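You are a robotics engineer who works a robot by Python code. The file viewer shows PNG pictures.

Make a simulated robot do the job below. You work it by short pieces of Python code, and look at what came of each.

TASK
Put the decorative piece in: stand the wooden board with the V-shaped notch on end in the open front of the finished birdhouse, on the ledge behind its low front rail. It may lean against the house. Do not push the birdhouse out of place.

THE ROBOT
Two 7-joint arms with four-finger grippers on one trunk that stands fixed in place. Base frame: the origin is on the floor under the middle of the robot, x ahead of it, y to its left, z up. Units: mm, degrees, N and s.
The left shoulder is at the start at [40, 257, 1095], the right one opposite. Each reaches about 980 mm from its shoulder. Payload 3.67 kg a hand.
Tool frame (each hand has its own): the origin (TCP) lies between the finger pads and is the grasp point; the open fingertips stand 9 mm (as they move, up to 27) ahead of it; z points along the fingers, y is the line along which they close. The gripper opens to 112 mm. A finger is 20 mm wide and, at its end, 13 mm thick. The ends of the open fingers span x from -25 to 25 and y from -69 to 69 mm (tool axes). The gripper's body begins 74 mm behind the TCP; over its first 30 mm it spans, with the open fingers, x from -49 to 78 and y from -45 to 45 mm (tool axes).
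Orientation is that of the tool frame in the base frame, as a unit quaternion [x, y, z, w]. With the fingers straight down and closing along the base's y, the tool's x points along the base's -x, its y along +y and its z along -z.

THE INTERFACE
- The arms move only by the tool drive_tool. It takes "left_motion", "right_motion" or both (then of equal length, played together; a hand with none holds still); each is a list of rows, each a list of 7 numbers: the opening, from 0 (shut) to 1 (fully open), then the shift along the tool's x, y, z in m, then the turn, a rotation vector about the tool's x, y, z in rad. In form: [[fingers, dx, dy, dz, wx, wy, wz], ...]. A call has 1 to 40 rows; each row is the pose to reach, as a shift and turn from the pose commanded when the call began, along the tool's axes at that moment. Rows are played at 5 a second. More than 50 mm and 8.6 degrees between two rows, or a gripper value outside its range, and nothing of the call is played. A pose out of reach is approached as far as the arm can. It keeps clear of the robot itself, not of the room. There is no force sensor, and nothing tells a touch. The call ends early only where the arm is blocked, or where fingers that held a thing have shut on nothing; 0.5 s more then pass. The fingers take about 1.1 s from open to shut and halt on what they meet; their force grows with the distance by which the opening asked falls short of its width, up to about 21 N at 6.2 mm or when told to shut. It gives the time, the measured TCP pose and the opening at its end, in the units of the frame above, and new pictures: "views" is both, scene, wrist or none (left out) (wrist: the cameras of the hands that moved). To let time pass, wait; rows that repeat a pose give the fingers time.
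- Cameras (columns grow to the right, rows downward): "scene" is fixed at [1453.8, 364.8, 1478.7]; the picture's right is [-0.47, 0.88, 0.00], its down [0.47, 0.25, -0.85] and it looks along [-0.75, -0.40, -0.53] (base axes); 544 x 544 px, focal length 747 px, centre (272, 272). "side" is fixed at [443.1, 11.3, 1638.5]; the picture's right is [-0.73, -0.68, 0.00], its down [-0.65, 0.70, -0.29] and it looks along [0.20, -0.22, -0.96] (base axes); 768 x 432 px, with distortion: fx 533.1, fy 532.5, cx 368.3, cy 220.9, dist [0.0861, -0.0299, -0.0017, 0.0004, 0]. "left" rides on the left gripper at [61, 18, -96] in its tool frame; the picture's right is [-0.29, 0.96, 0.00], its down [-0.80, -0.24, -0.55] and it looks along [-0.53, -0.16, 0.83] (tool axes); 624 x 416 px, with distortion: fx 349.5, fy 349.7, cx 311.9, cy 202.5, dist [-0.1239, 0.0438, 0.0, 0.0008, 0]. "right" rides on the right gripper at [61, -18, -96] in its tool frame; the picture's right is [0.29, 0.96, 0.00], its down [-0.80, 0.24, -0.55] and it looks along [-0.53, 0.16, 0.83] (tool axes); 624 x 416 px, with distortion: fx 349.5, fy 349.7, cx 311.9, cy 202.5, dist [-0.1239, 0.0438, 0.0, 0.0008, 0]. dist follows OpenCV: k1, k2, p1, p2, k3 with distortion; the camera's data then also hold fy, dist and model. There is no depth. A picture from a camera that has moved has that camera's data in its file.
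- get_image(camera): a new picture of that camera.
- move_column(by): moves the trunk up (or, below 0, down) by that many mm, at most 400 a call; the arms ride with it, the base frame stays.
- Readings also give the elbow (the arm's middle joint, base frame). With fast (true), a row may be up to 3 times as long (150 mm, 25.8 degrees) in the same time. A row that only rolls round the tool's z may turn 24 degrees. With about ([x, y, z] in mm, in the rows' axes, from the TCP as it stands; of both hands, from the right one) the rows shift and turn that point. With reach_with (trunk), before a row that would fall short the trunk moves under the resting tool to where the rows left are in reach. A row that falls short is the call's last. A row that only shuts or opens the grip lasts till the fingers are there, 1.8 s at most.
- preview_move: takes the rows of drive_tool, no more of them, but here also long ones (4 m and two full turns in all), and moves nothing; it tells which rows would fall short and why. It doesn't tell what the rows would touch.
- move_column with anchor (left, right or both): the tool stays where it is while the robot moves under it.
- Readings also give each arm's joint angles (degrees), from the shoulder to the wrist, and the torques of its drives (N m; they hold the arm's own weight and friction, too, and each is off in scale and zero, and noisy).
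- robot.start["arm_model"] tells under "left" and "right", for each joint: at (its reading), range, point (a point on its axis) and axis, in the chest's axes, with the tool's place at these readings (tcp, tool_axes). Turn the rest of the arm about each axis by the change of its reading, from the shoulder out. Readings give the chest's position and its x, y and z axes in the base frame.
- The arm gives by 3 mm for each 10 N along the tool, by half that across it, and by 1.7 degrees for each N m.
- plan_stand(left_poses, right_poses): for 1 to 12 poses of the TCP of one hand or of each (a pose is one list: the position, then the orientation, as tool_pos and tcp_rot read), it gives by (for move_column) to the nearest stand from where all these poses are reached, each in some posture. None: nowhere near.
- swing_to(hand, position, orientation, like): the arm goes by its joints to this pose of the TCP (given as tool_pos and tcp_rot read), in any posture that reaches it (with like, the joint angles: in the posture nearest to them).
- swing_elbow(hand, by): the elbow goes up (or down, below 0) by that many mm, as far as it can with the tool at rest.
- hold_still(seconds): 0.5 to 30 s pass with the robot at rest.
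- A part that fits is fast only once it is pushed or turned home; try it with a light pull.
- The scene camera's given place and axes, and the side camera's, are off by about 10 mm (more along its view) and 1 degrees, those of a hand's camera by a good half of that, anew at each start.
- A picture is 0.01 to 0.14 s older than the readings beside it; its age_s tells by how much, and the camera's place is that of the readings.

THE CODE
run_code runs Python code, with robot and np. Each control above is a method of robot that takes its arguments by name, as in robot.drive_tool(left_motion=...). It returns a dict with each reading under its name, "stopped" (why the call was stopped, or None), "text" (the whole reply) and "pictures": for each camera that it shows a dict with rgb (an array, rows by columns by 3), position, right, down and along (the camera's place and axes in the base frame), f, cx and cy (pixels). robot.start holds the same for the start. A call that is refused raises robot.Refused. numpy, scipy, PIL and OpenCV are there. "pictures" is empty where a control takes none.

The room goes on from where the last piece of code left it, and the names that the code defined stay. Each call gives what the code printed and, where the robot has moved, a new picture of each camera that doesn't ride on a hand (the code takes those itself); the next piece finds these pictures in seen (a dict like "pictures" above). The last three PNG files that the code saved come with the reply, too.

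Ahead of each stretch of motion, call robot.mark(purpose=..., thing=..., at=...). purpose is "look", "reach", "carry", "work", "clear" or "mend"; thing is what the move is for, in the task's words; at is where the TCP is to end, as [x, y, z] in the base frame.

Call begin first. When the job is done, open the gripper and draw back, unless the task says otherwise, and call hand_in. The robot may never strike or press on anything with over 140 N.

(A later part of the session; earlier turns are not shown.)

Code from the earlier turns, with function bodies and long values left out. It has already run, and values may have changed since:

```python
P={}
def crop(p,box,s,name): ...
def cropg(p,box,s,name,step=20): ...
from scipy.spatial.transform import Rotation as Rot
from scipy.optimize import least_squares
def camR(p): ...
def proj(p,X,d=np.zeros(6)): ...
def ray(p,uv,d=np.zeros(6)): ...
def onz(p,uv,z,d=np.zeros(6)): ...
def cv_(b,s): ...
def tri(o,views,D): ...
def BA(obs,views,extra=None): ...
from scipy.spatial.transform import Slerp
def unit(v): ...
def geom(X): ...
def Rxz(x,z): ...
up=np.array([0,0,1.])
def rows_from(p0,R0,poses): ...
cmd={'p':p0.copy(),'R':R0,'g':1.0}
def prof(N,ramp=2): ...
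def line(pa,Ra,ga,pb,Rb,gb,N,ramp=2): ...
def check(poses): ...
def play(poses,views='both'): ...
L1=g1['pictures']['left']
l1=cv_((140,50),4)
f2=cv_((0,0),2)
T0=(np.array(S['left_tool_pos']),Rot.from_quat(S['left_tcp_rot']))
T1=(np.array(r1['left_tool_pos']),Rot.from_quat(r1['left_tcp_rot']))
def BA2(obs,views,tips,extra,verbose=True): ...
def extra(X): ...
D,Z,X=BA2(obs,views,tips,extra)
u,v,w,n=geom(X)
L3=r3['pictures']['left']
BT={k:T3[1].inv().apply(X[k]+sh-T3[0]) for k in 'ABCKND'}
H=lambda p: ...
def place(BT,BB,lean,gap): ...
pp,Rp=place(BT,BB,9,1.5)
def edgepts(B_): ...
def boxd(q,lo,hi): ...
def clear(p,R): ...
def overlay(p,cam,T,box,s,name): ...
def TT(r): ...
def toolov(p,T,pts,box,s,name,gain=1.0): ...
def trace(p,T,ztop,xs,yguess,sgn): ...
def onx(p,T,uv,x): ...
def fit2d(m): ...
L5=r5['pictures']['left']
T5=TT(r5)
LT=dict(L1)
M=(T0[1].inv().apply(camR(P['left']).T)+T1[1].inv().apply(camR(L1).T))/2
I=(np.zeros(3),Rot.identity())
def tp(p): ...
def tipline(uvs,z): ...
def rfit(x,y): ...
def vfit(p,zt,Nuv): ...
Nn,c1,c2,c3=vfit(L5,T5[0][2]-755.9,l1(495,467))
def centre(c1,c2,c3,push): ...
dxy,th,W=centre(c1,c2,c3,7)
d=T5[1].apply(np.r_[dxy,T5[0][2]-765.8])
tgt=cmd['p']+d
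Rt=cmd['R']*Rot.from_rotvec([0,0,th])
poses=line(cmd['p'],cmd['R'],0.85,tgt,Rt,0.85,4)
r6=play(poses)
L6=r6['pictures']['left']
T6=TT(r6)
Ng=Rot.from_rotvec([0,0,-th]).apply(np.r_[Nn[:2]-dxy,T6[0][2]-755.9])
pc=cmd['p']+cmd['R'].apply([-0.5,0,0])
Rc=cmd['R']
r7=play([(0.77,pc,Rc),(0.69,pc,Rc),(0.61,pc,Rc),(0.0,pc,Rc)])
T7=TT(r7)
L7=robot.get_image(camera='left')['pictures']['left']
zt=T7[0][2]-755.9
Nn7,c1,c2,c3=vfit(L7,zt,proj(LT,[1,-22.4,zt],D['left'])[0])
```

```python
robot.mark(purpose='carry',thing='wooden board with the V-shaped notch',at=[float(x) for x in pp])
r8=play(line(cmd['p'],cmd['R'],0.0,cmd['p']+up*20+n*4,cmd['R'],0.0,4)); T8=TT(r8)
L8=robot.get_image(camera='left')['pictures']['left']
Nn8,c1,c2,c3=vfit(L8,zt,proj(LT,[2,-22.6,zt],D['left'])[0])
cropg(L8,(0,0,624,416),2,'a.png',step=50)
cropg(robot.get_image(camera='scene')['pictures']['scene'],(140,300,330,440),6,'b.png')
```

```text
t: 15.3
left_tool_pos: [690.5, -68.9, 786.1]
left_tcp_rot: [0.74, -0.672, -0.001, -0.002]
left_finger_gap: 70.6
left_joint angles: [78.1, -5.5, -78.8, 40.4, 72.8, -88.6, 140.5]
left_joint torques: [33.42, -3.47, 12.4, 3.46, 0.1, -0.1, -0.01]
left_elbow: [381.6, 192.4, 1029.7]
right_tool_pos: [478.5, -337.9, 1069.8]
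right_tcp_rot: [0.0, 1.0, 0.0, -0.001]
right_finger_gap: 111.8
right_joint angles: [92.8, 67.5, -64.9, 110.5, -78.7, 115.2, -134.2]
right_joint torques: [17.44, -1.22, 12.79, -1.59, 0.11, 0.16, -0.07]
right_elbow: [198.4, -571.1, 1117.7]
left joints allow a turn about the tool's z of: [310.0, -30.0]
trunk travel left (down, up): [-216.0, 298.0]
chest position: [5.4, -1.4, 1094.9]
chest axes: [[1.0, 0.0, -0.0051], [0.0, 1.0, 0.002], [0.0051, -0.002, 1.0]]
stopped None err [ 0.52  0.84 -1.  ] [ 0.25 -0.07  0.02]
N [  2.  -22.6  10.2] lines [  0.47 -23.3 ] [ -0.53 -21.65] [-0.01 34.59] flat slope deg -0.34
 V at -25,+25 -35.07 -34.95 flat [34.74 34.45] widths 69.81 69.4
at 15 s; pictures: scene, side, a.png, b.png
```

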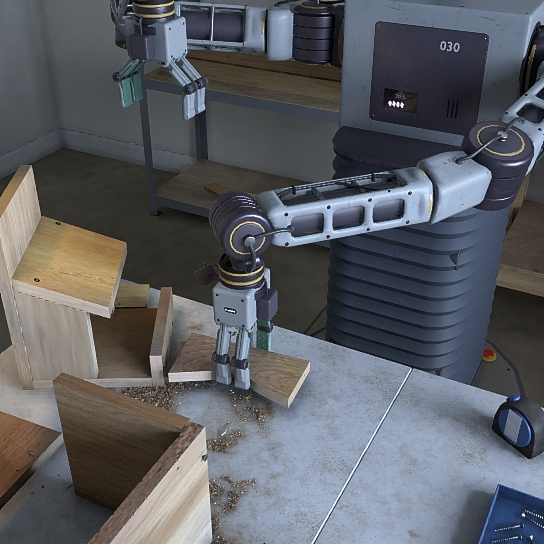

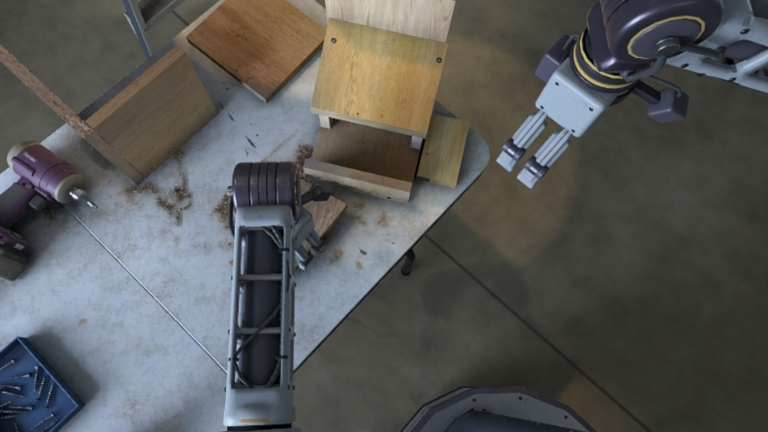

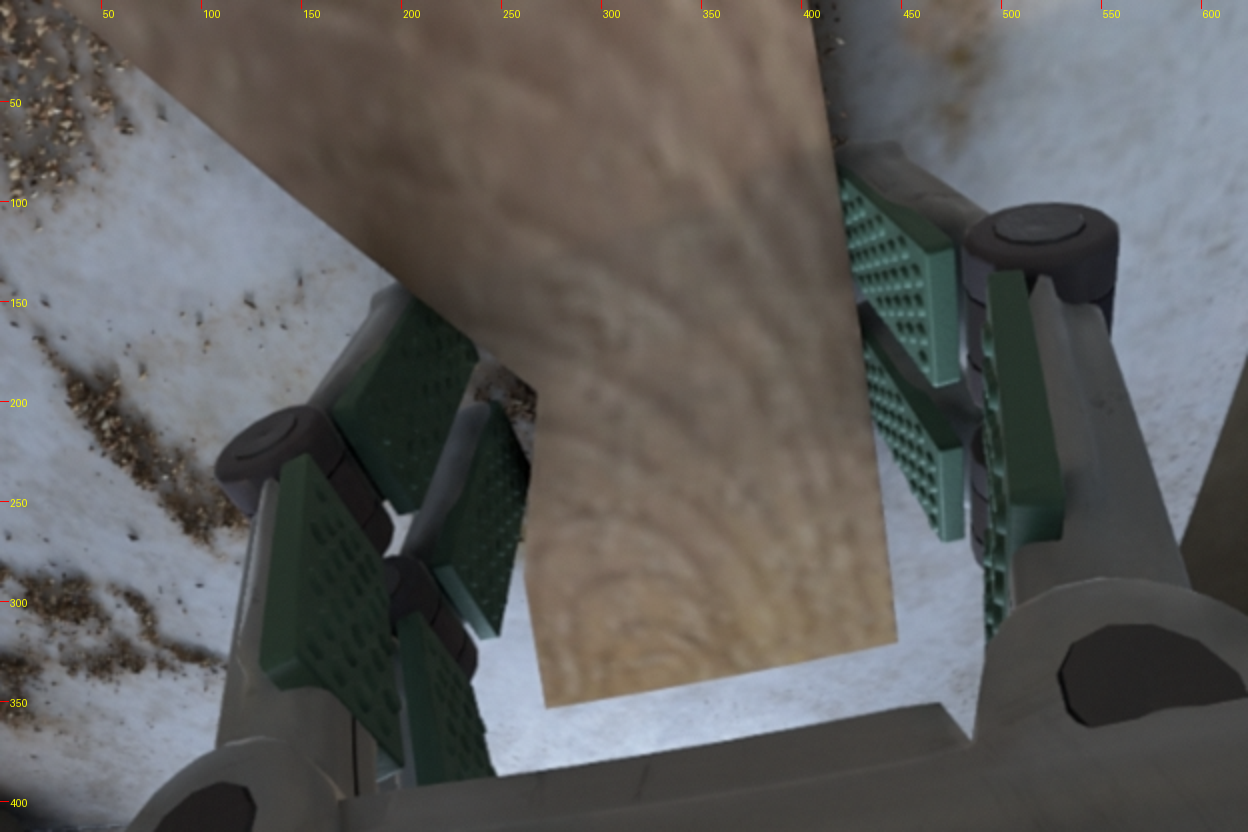

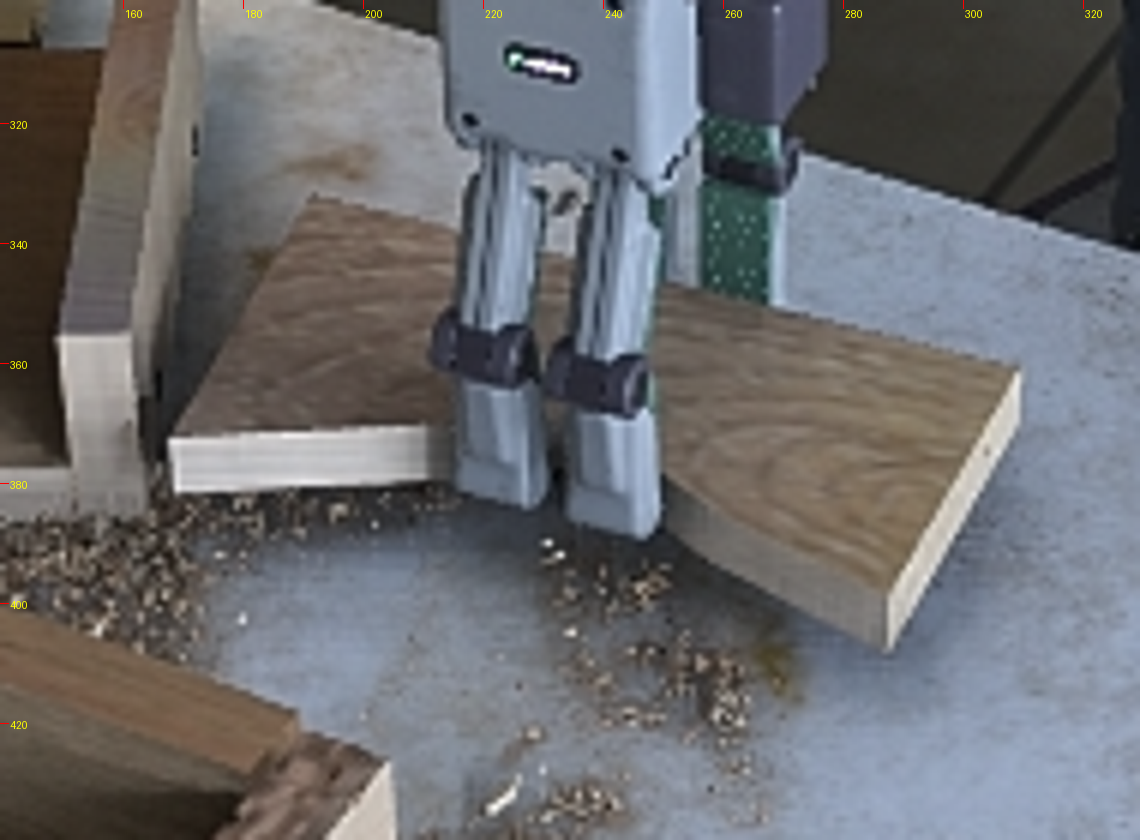

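```python
np.set_printoptions(precision=1,suppress=True,linewidth=170)
mt={k:onz(LT,f2(*uv),zt,D['left']) for k,uv in {'N':(538,391),'B':(898,641),'C':(546,708)}.items()}
BT0=dict(BT)
def tf(x,p): q=Rot.from_rotvec([0,0,x[2]]).apply(p)+[x[0],x[1],0]; q[2]=zt; return q
s=least_squares(lambda x:np.concatenate([(tf(x,BT0[k])-q)[:2] for k,q in mt.items()]),[0,0,0]); print(s.x,s.fun)
BT={k:tf(s.x,BT0[k]) for k in BT0}; BB={k:BT[k]+[0,0,16] for k in BT}; print(BT)
BP=np.r_[edgepts(BT),edgepts(BB)]
pp,Rp=place(BT,BB,9,1.5)
err=np.array([0.6,0.0,-1.0])
ppre=pp+up*60+n*5
a0=cmd['p'].copy(); a3=ppre-err; a1=a0+up*120+n*5; a2=a3+n*105+up*30
N=20; ss=prof(N,3); sl=Slerp([0,1],Rot.concatenate([cmd['R'],Rp])); rr=np.r_[prof(N-2,3),1,1]
poses=[(0.0,(1-s)**3*a0+3*s*(1-s)**2*a1+3*s*s*(1-s)*a2+s**3*a3,sl(min(q,1))) for s,q in zip(ss,rr)]
for (g,p,R),c in zip(poses,check(poses)): print(p,c,clear(p+err,R))
print(robot.preview_move(left_motion=rows_from(cmd['p'],cmd['R'],poses+[(0,pp,Rp),(0.8,pp-Rp.apply([0,0,100]),Rp)]))['text'])
```

```text
[ 2.2  0.2 -0. ] [ 0.9 -0.2 -0.5  0.5 -0.4 -0.4]
{'A': array([105.6,  31.7,  10.2]), 'B': array([-91.1,  35.7,  10.2]), 'C': array([-90.9, -56.2,  10.2]), 'K': array([-40.3, -42.3,  10.2]), 'N': array([  3. , -22.6,  10.2]), 'D': array([ 91.6, -68.3,  10.2])}
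[689.8 -69.6 792.3] [5.2 1.4] [23.1 11.1 77.4]
[689.4 -69.7 802.5] [10.2  2.8] [28.7 10.6 76.9]
[688.3 -70.7 816.9] [14.5  4.2] [36.5 12.  76.1]
[686.1 -73.5 834.5] [18.   5.6] [45.7 35.5 74.7]
[683.4 -78.  850.5] [16.8  5.6] [53.7 59.2 73. ]
[680.4 -84.  864.8] [15.8  5.6] [60.6 78.3 71. ]
[677.1 -91.4 877.4] [15.   5.6] [66.4 93.4 72.1]
[ 673.8 -100.1  888.3] [14.4  5.6] [ 71.3 103.7  78.3]
[ 670.8 -110.   897.7] [14.   5.6] [ 75.3 108.8  87.3]
[ 668.1 -121.1  905.5] [13.8  5.6] [ 78.6 107.1  96.5]
[ 665.9 -133.1  911.7] [13.7  5.6] [ 81.1 100.7 101.7]
[ 664.6 -146.   916.4] [13.8  5.6] [ 82.9  89.9 102. ]
[ 664.1 -159.7  919.6] [14.1  5.6] [84.2 75.  97.6]
[ 664.8 -174.1  921.3] [14.5  5.6] [84.9 57.4 88.9]
[ 666.8 -189.   921.5] [15.1  5.6] [85.1 40.4 75.9]
[ 670.3 -204.4  920.4] [15.8  4.2] [84.5 28.1 60.4]
[ 675.6 -220.1  917.8] [16.8  2.8] [82.6 25.  43.4]
[ 680.7 -232.   915. ] [13.3  1.4] [80.2 25.1 29.8]
[ 684.8 -240.1  912.7] [9.3 0. ] [77.9 23.2 20.5]
[ 687.  -244.1  911.4] [4.8 0. ] [76.6 23.3 15.8]
every row is in reach
at 15 s; pictures: scene, side
```

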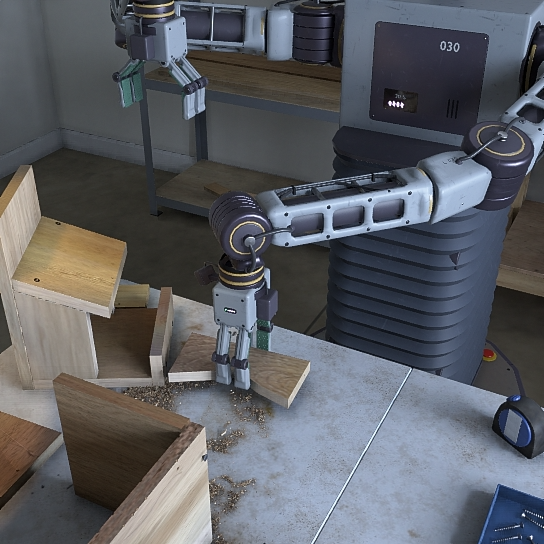

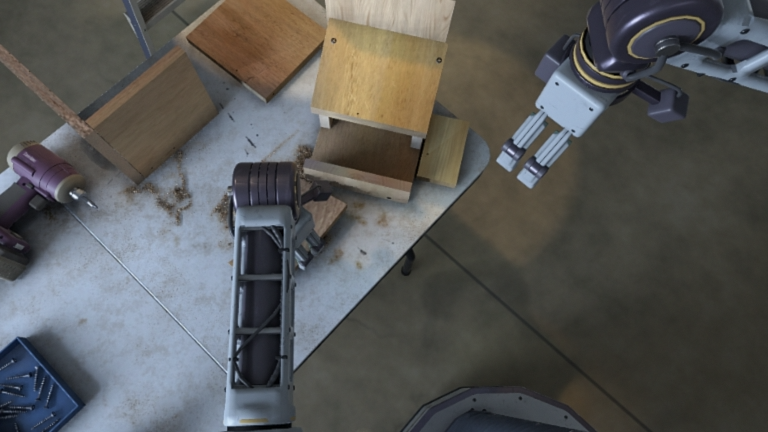

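```python
robot.mark(purpose='carry',thing='wooden board with the V-shaped notch',at=[float(x) for x in pp])
r9=play(poses); T9=TT(r9); L9=r9['pictures']['left']; SC9=r9['pictures']['scene']; SD9=robot.get_image(camera='side')['pictures']['side']; R9=robot.get_image(camera='right')['pictures']['right']
overlay(L9,'left',T9,(0,0,624,416),2,'a.png')
overlay(SC9,'scene',T9,(60,150,260,400),5,'b.png')
overlay(R9,'right',T9,(240,140,440,416),4,'c.png')
```

```text
t: 19.7
left_tool_pos: [687.8, -246.2, 909.8]
left_tcp_rot: [0.658, -0.381, 0.561, 0.327]
left_finger_gap: 70.6
left_joint angles: [44.4, -1.2, -46.8, 75.3, 57.9, -28.6, 154.5]
left_joint torques: [26.74, -7.51, 11.04, 15.65, 0.5, 1.59, -0.02]
left_elbow: [301.7, 227.1, 859.9]
right_tool_pos: [478.5, -338.1, 1069.8]
right_tcp_rot: [0.0, 1.0, 0.0, -0.001]
right_finger_gap: 111.8
right_joint angles: [92.8, 67.4, -64.9, 110.4, -78.7, 115.3, -134.2]
right_joint torques: [17.28, -0.5, 12.91, -0.92, 0.08, 0.04, 0.02]
right_elbow: [200.2, -570.1, 1116.6]
left joints allow a turn about the tool's z of: [360.0, -30.0]
trunk travel left (down, up): [-216.0, 298.0]
chest position: [4.9, -1.7, 1094.3]
chest axes: [[1.0, 0.0, -0.0047], [0.0, 1.0, 0.0022], [0.0047, -0.0022, 1.0]]
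stopped None err [ 0.8 -2.1 -1.6] [-0.  0.  0.]
at 20 s; pictures: scene, side, a.png, b.png, c.png
```

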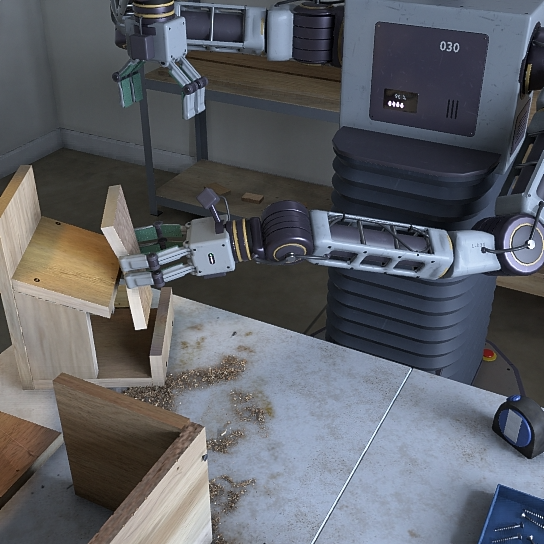

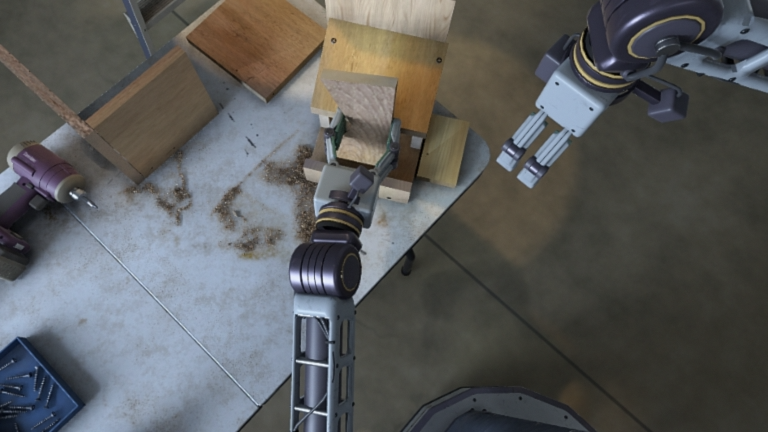

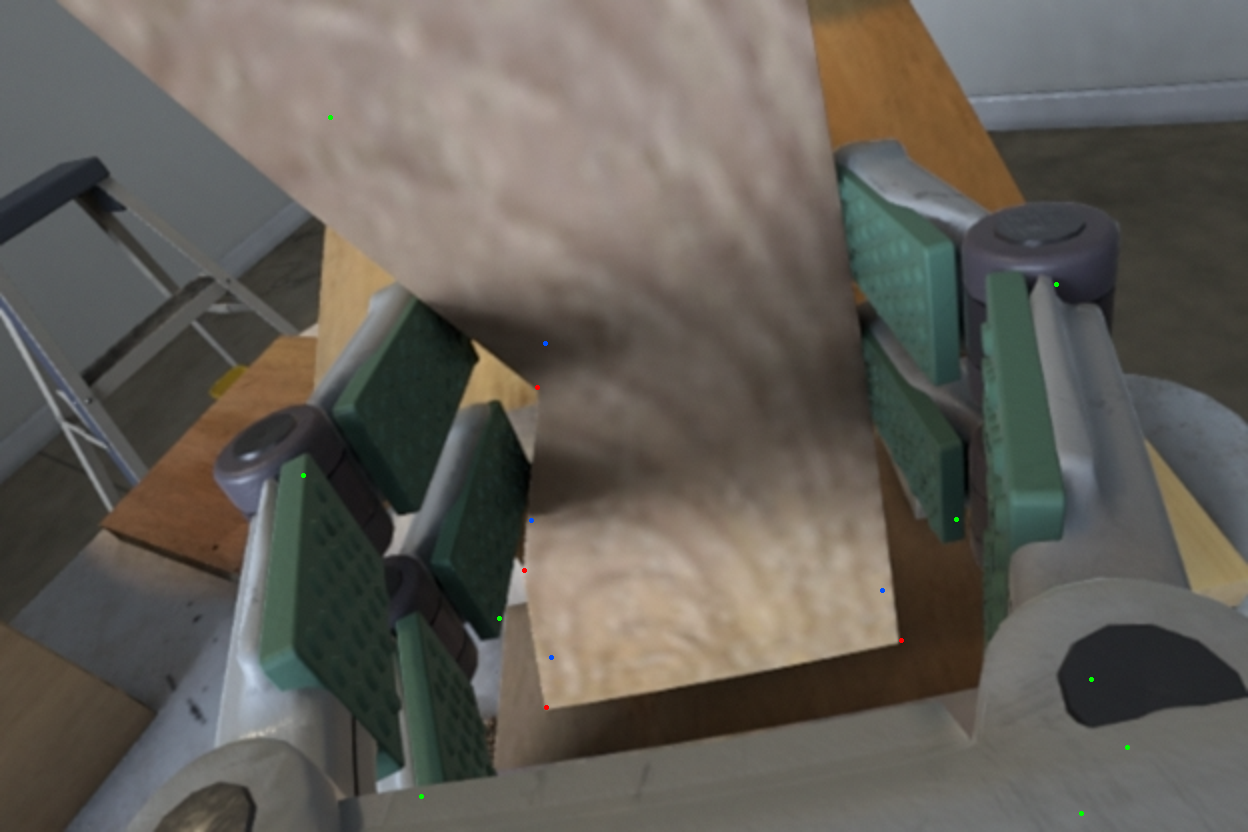

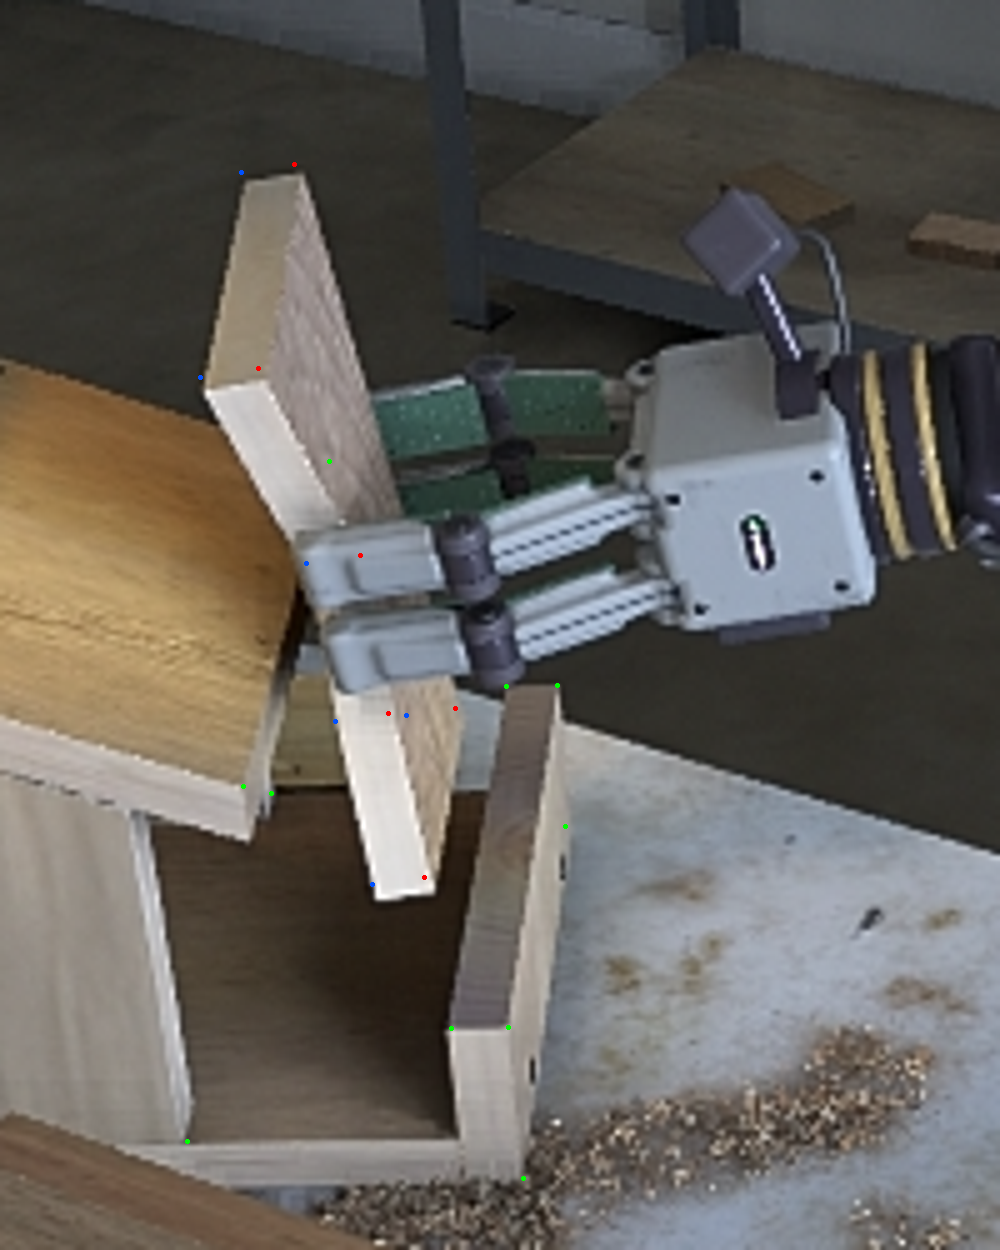

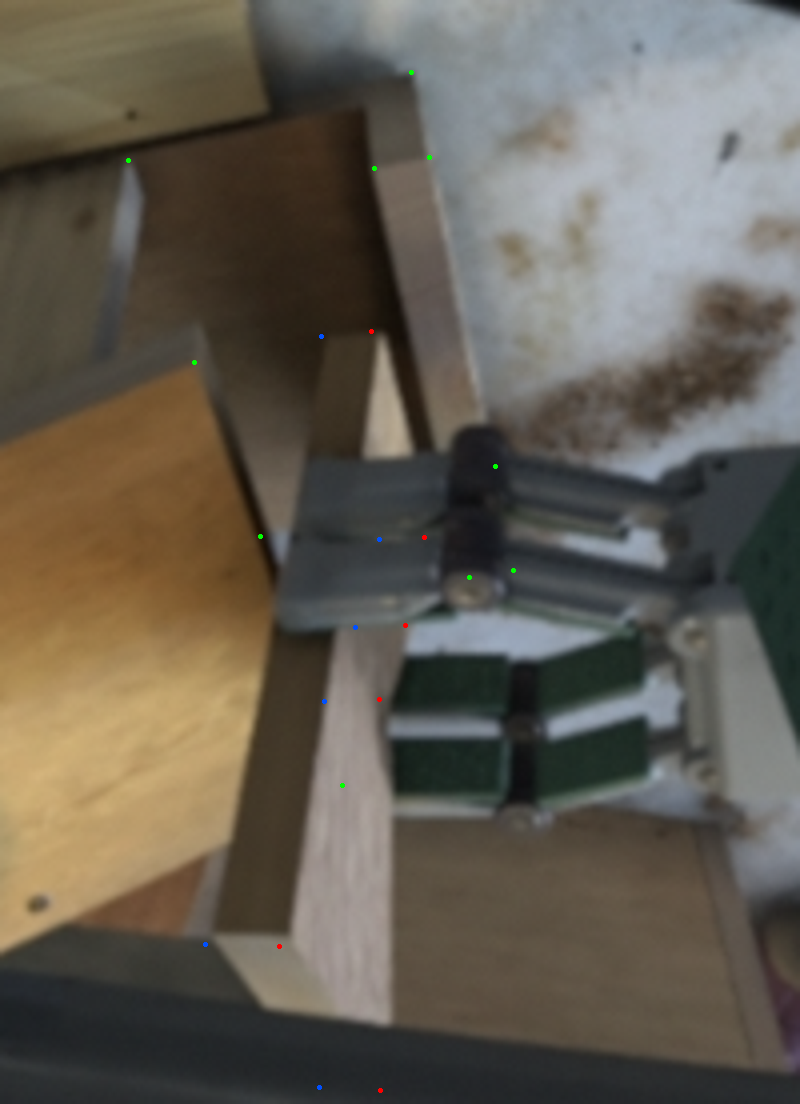

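```python
overlay(SD9,'side',T9,(290,50,440,210),7,'a.png')
cropg(SC9,(90,170,180,345),7,'b.png',step=10)
```

```text
at 20 s; pictures: a.png, b.png
```

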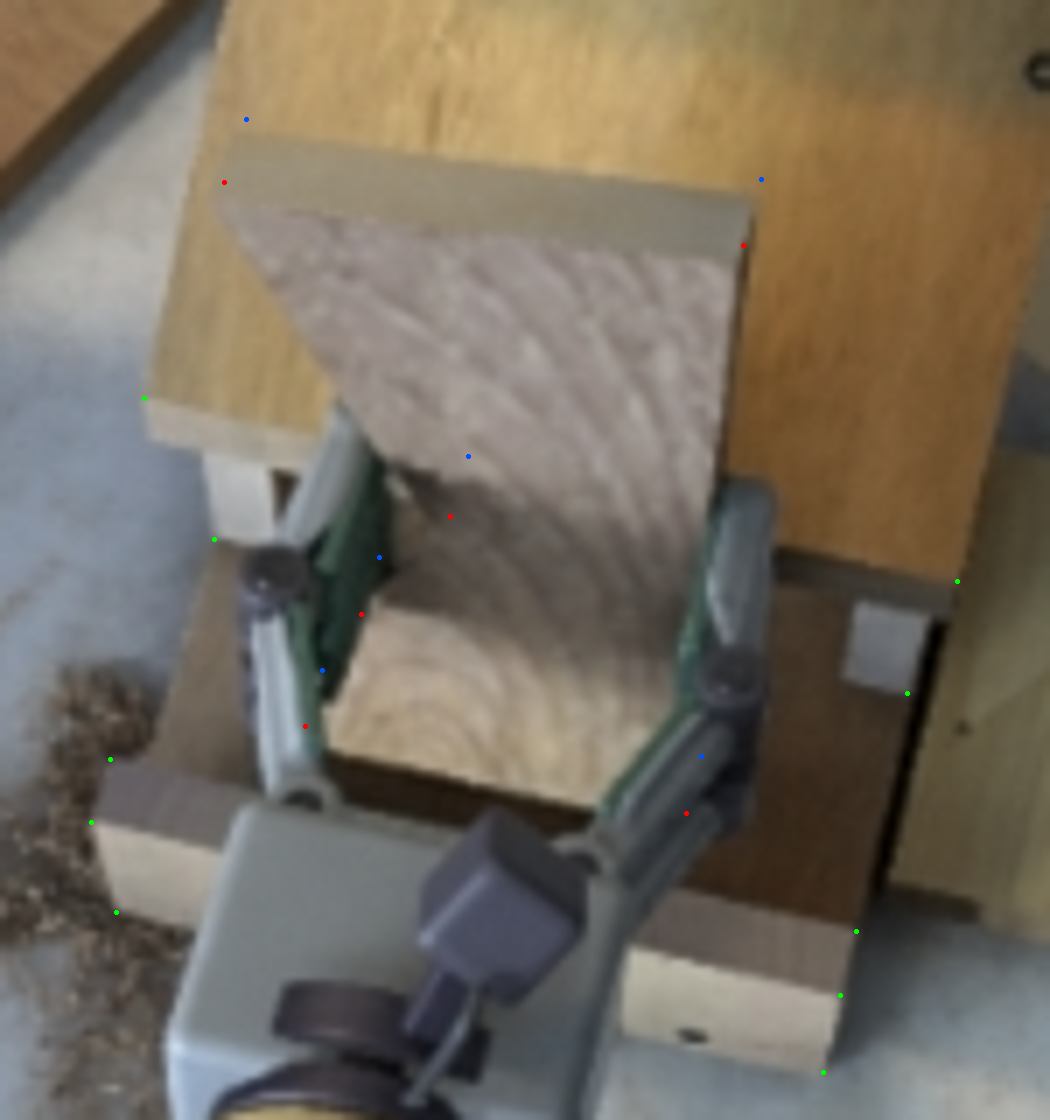

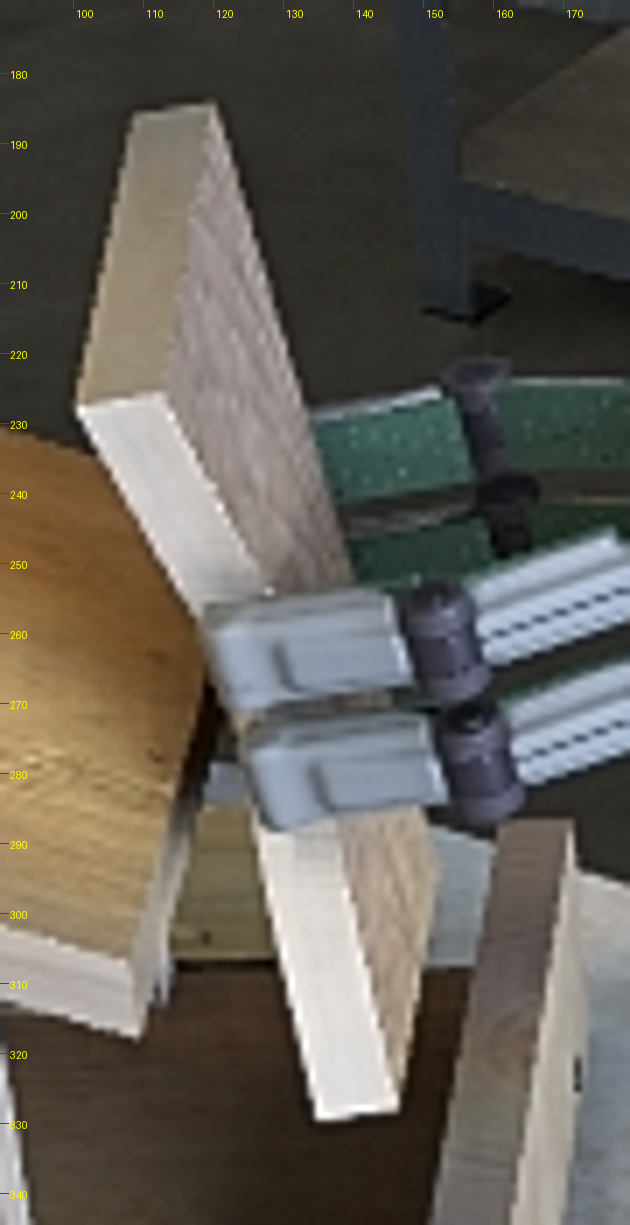

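```python
s9=cv_((90,170),7); d9=cv_((290,50),7); q9=cv_((240,140),4)
ob=[(SC9,'scene',BT['A'],s9(215,102)),(SC9,'scene',BB['A'],s9(134,112)),(SC9,'scene',BT['D'],s9(161,393)),(SC9,'scene',BB['D'],s9(76,407)),(SC9,'scene',BT['C'],s9(400,1110)),(SC9,'scene',BB['C'],s9(317,1121)),(SC9,'scene',BT['B'],s9(438,865)),
(SD9,'side',BB['A'],d9(756,196)),(SD9,'side',BT['A'],d9(737,262)),(SD9,'side',BB['D'],d9(237,134)),(SD9,'side',BT['D'],d9(214,199)),
(R9,'right',BB['B'],q9(326,335)),(R9,'right',BT['B'],q9(378,330)),(R9,'right',BB['A'],q9(213,933)),(R9,'right',BT['A'],q9(291,935))]
def fit6(ob,T):
    def TT_(x): return (T[0]+x[:3],Rot.from_rotvec(x[3:])*T[1])
    s=least_squares(lambda x:np.concatenate([proj(p,TT_(x)[0]+TT_(x)[1].apply(b),D[c])[0]-uv for p,c,b,uv in ob]),np.zeros(6),loss='soft_l1')
    print('shift w,n,z',np.array([s.x[:3]@w,s.x[:3]@n,s.x[2]]),'rot w,n,z',np.degrees([s.x[3:]@w,s.x[3:]@n,s.x[5]]),'res',s.fun)
    return TT_(s.x)
Tb=fit6(ob,T9)
for k in BT: print(k,H(Tb[0]+Tb[1].apply(BT[k])),H(Tb[0]+Tb[1].apply(BB[k])))
dd=pp-Tb[0]; print('to go',np.array([dd@w,dd@n,dd[2]]),np.degrees((Rp*Tb[1].inv()).as_rotvec()))
```

```text
shift w,n,z [ 1.7  1.7 -3. ] rot w,n,z [-0.  -0.2 -0. ] res [-0.5  0.6  0.4  0.8 -0.  -0.2  0.6 -0.4 -1.1 -0.8  0.3 -0.9 -0.5  0.4 -0.6 -0.2 -0.5 -0.2  0.2 -0.1  0.3 -0.3  0.6 -0.3 -0.  -0.2  0.6 -0.  -0.5 -0.1]
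A [ -41.   -40.  1009.4] [ -41.   -55.8 1006.9]
B [-44.9  -9.3 815.2] [-44.9 -25.1 812.7]
C [ 47.1  -9.3 815.4] [ 47.1 -25.1 812.9]
K [ 33.2 -17.2 865.4] [ 33.2 -33.  862.9]
N [ 13.4 -24.  908.1] [ 13.4 -39.8 905.6]
D [ 59.  -37.8 995.6] [ 59.  -53.6 993.1]
to go [ -0.8  -4.7 -56.4] [-0.1  0.1 -0. ]
at 20 s; pictures: none, as the robot has not moved
```

```python
tgt=cmd['p']+w*(-0.8)+n*(-4.5)+up*(-56.6)
fr=[0.09,0.27,0.48,0.68,0.84,0.94,0.985,1.0]
poses=[(0.0,cmd['p']+(tgt-cmd['p'])*s,cmd['R']) for s in fr]
r10=play(poses); T10=TT(r10); L10=r10['pictures']['left']; SC10=robot.get_image(camera='scene')['pictures']['scene']; SD10=robot.get_image(camera='side')['pictures']['side']; R10=robot.get_image(camera='right')['pictures']['right']
overlay(SC10,'scene',(pp,Rp),(80,200,190,390),7,'a.png')
overlay(SD10,'side',(pp,Rp),(290,50,440,210),7,'b.png')
overlay(L10,'left',T10,(0,0,624,416),2,'c.png')
```

```text
t: 21.5
left_tool_pos: [688.1, -249.6, 854.9]
left_tcp_rot: [0.658, -0.382, 0.56, 0.328]
left_finger_gap: 70.6
left_joint angles: [42.5, -1.5, -49.3, 69.9, 66.1, -23.1, 144.6]
left_joint torques: [26.97, -7.13, 10.74, 15.54, 0.73, 1.5, -0.04]
left_elbow: [293.1, 222.1, 850.0]
right_tool_pos: [478.5, -337.9, 1069.8]
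right_tcp_rot: [0.0, 1.0, 0.0, -0.001]
right_finger_gap: 111.8
right_joint angles: [92.9, 67.4, -64.9, 110.3, -78.6, 115.3, -134.2]
right_joint torques: [18.06, -0.85, 13.01, -1.35, 0.09, 0.15, -0.01]
right_elbow: [200.2, -570.1, 1116.6]
left joints allow a turn about the tool's z of: [360.0, -40.0]
trunk travel left (down, up): [-216.0, 298.0]
chest position: [5.1, -1.8, 1093.2]
chest axes: [[1.0, 0.0, -0.0047], [0.0, 1.0, 0.0021], [0.0047, -0.0021, 1.0]]
stopped None err [-0.4 -1.2  0.1] [ 0.   0.1 -0.1]
at 22 s; pictures: scene, side, a.png, b.png, c.png
```

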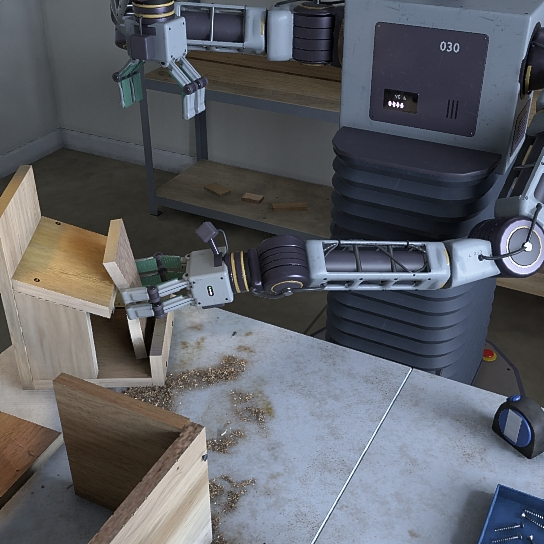

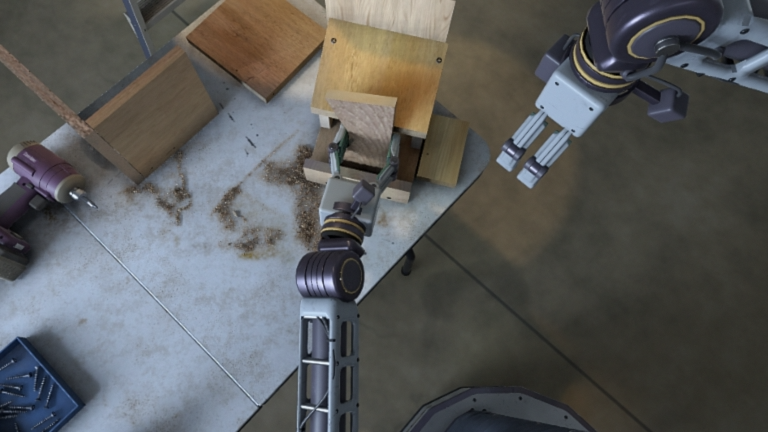

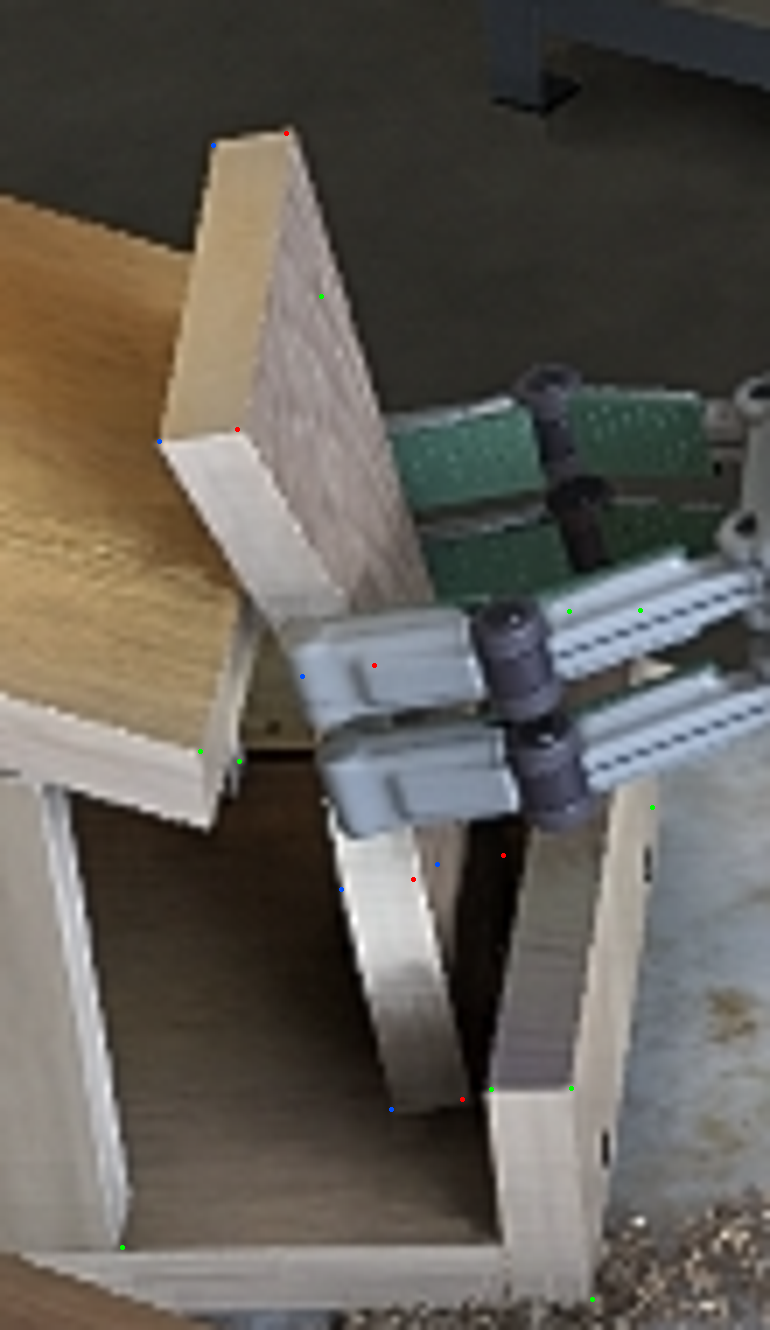

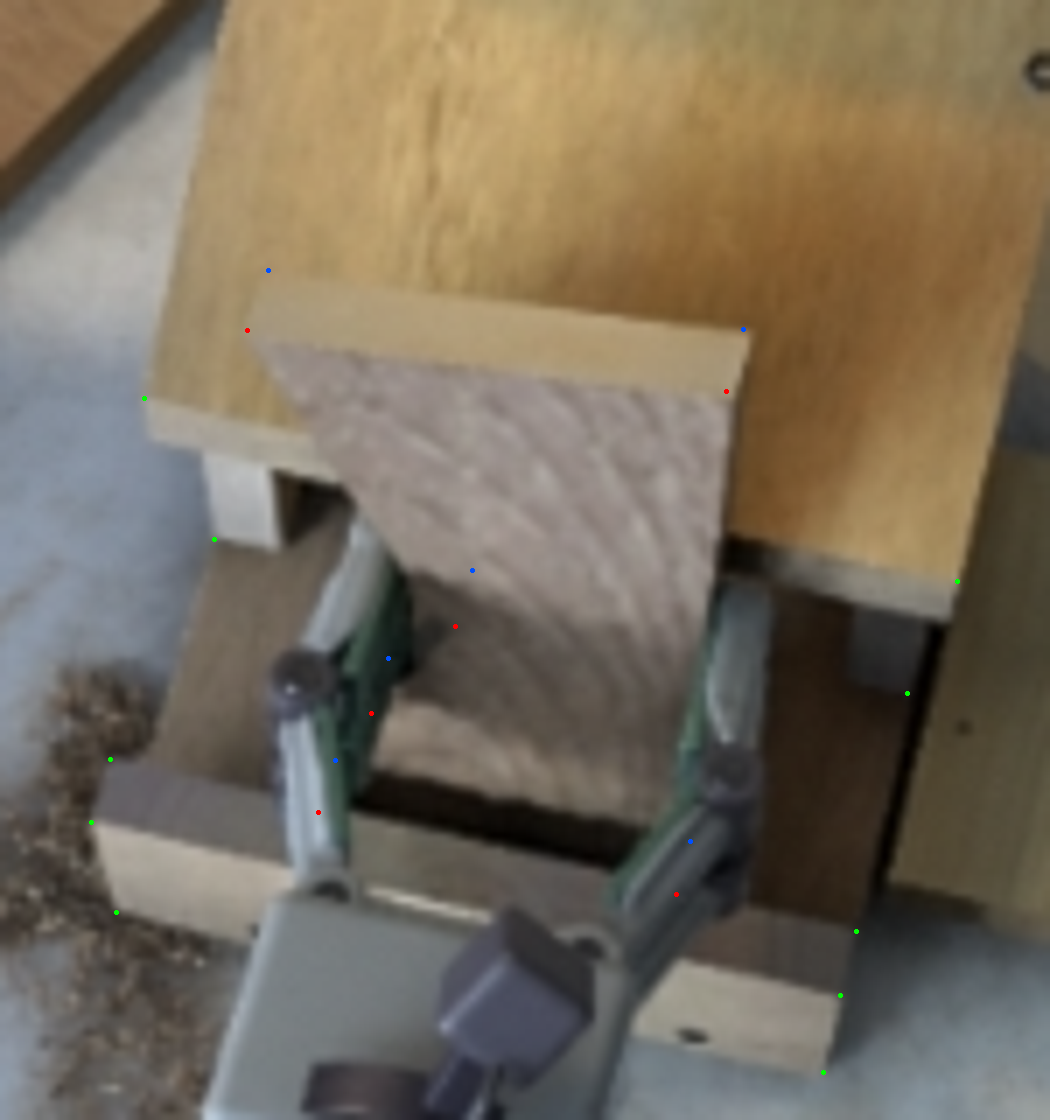

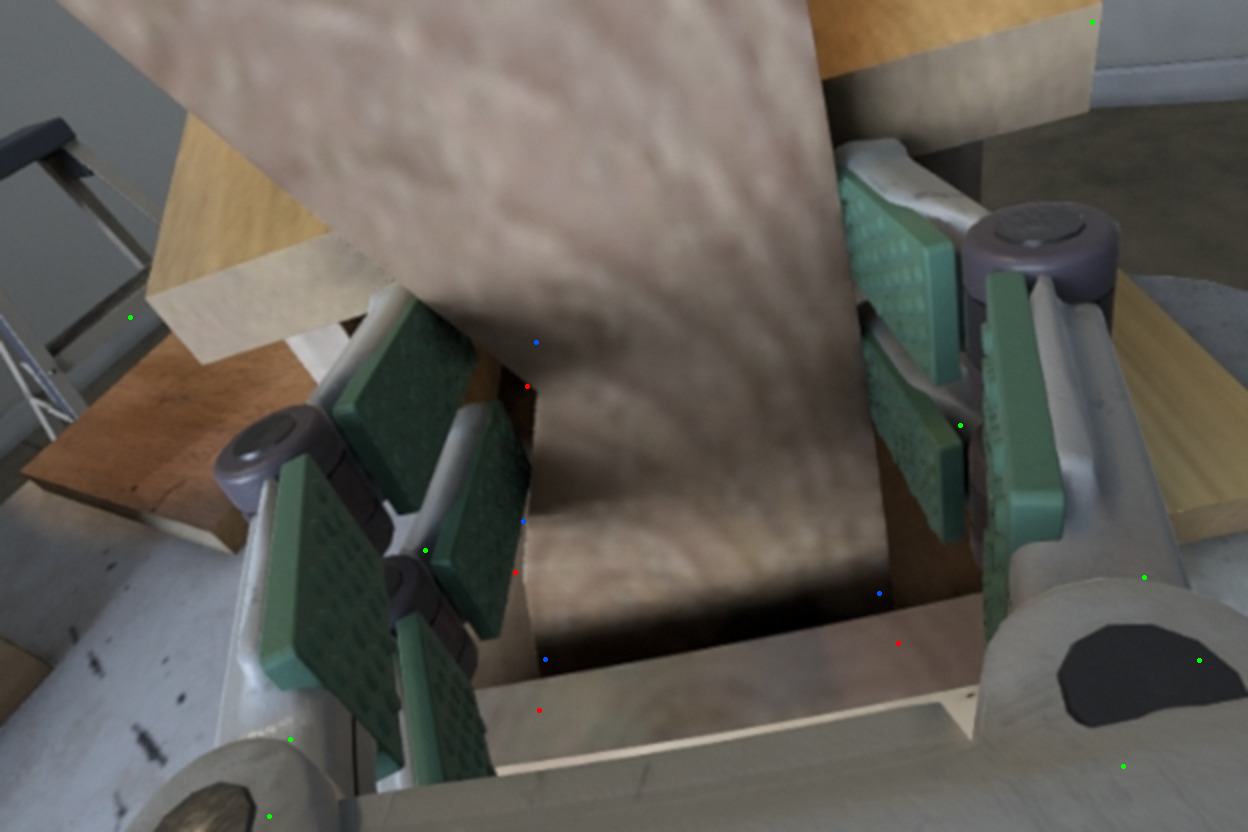

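```python
ps=cmd['p']-up*0.8-n*0.4; Rs=cmd['R']
pend=ps-Rs.apply([0,0,110])+up*35
robot.mark(purpose='clear',thing='wooden board with the V-shaped notch',at=[float(x) for x in pend])
r11=play([(0.0,ps,Rs),(0.68,ps,Rs),(0.84,ps,Rs)])
overlay(r11['pictures']['scene'],'scene',(pp,Rp),(80,200,190,390),5,'a.png')
if r11['stopped'] is None and r11['left_finger_gap']>88:
    c=ps-Rs.apply([0,0,65])
    poses=[(0.84,(1-s)**2*ps+2*s*(1-s)*c+s*s*pend,Rs) for s in prof(8)]
    r12=play(poses)
    SC12=robot.get_image(camera='scene')['pictures']['scene']; L12=r12['pictures']['left']
    overlay(SC12,'scene',(pp,Rp),(0,190,200,400),5,'b.png')
    cropg(L12,(0,0,624,416),2,'c.png',step=50)
```

```text
t: 22.6
left_tool_pos: [690.1, -250.0, 852.2]
left_tcp_rot: [0.659, -0.382, 0.559, 0.327]
left_finger_gap: 94.0
left_joint angles: [42.7, -1.7, -49.3, 69.4, 66.4, -23.2, 144.2]
left_joint torques: [26.43, -7.14, 10.3, 14.72, 0.59, 1.29, -0.03]
left_elbow: [294.2, 222.2, 851.1]
right_tool_pos: [478.5, -338.0, 1069.9]
right_tcp_rot: [0.0, 1.0, 0.0, -0.001]
right_finger_gap: 111.8
right_joint angles: [92.9, 67.4, -64.9, 110.3, -78.7, 115.3, -134.2]
right_joint torques: [17.51, -0.74, 12.76, -1.13, 0.13, 0.11, 0.0]
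right_elbow: [200.2, -570.1, 1116.6]
left joints allow a turn about the tool's z of: [360.0, -40.0]
trunk travel left (down, up): [-216.0, 298.0]
chest position: [4.9, -1.8, 1093.3]
chest axes: [[1.0, 0.0, -0.0046], [0.0, 1.0, 0.0021], [0.0046, -0.0021, 1.0]]
stopped None err [ 1.4 -1.3 -1.8] [ 0.2  0.2 -0.1]
t: 24.5
left_tool_pos: [634.5, -153.8, 904.7]
left_tcp_rot: [0.659, -0.383, 0.559, 0.327]
left_finger_gap: 94.0
left_joint angles: [32.3, 9.9, -40.8, 95.9, 55.6, -35.3, 156.3]
left_joint torques: [22.24, -4.57, 10.13, 14.15, 0.66, 1.33, 0.01]
left_elbow: [246.0, 294.7, 813.1]
right_tool_pos: [478.4, -338.0, 1069.9]
right_tcp_rot: [0.0, 1.0, 0.0, -0.001]
right_finger_gap: 111.8
right_joint angles: [92.7, 67.5, -65.0, 110.3, -78.7, 115.2, -134.4]
right_joint torques: [17.49, -1.32, 12.73, -1.26, 0.05, 0.12, 0.0]
right_elbow: [200.2, -570.1, 1116.6]
left joints allow a turn about the tool's z of: [360.0, -30.0]
trunk travel left (down, up): [-216.0, 298.0]
chest position: [5.5, -1.8, 1094.6]
chest axes: [[1.0, 0.0, -0.0042], [0.0, 1.0, 0.0016], [0.0042, -0.0016, 1.0]]
stopped None err [-0.4  0.5 -1.5] [ 0.2  0.2 -0.1]
at 25 s; pictures: scene, side, a.png, b.png, c.png
```

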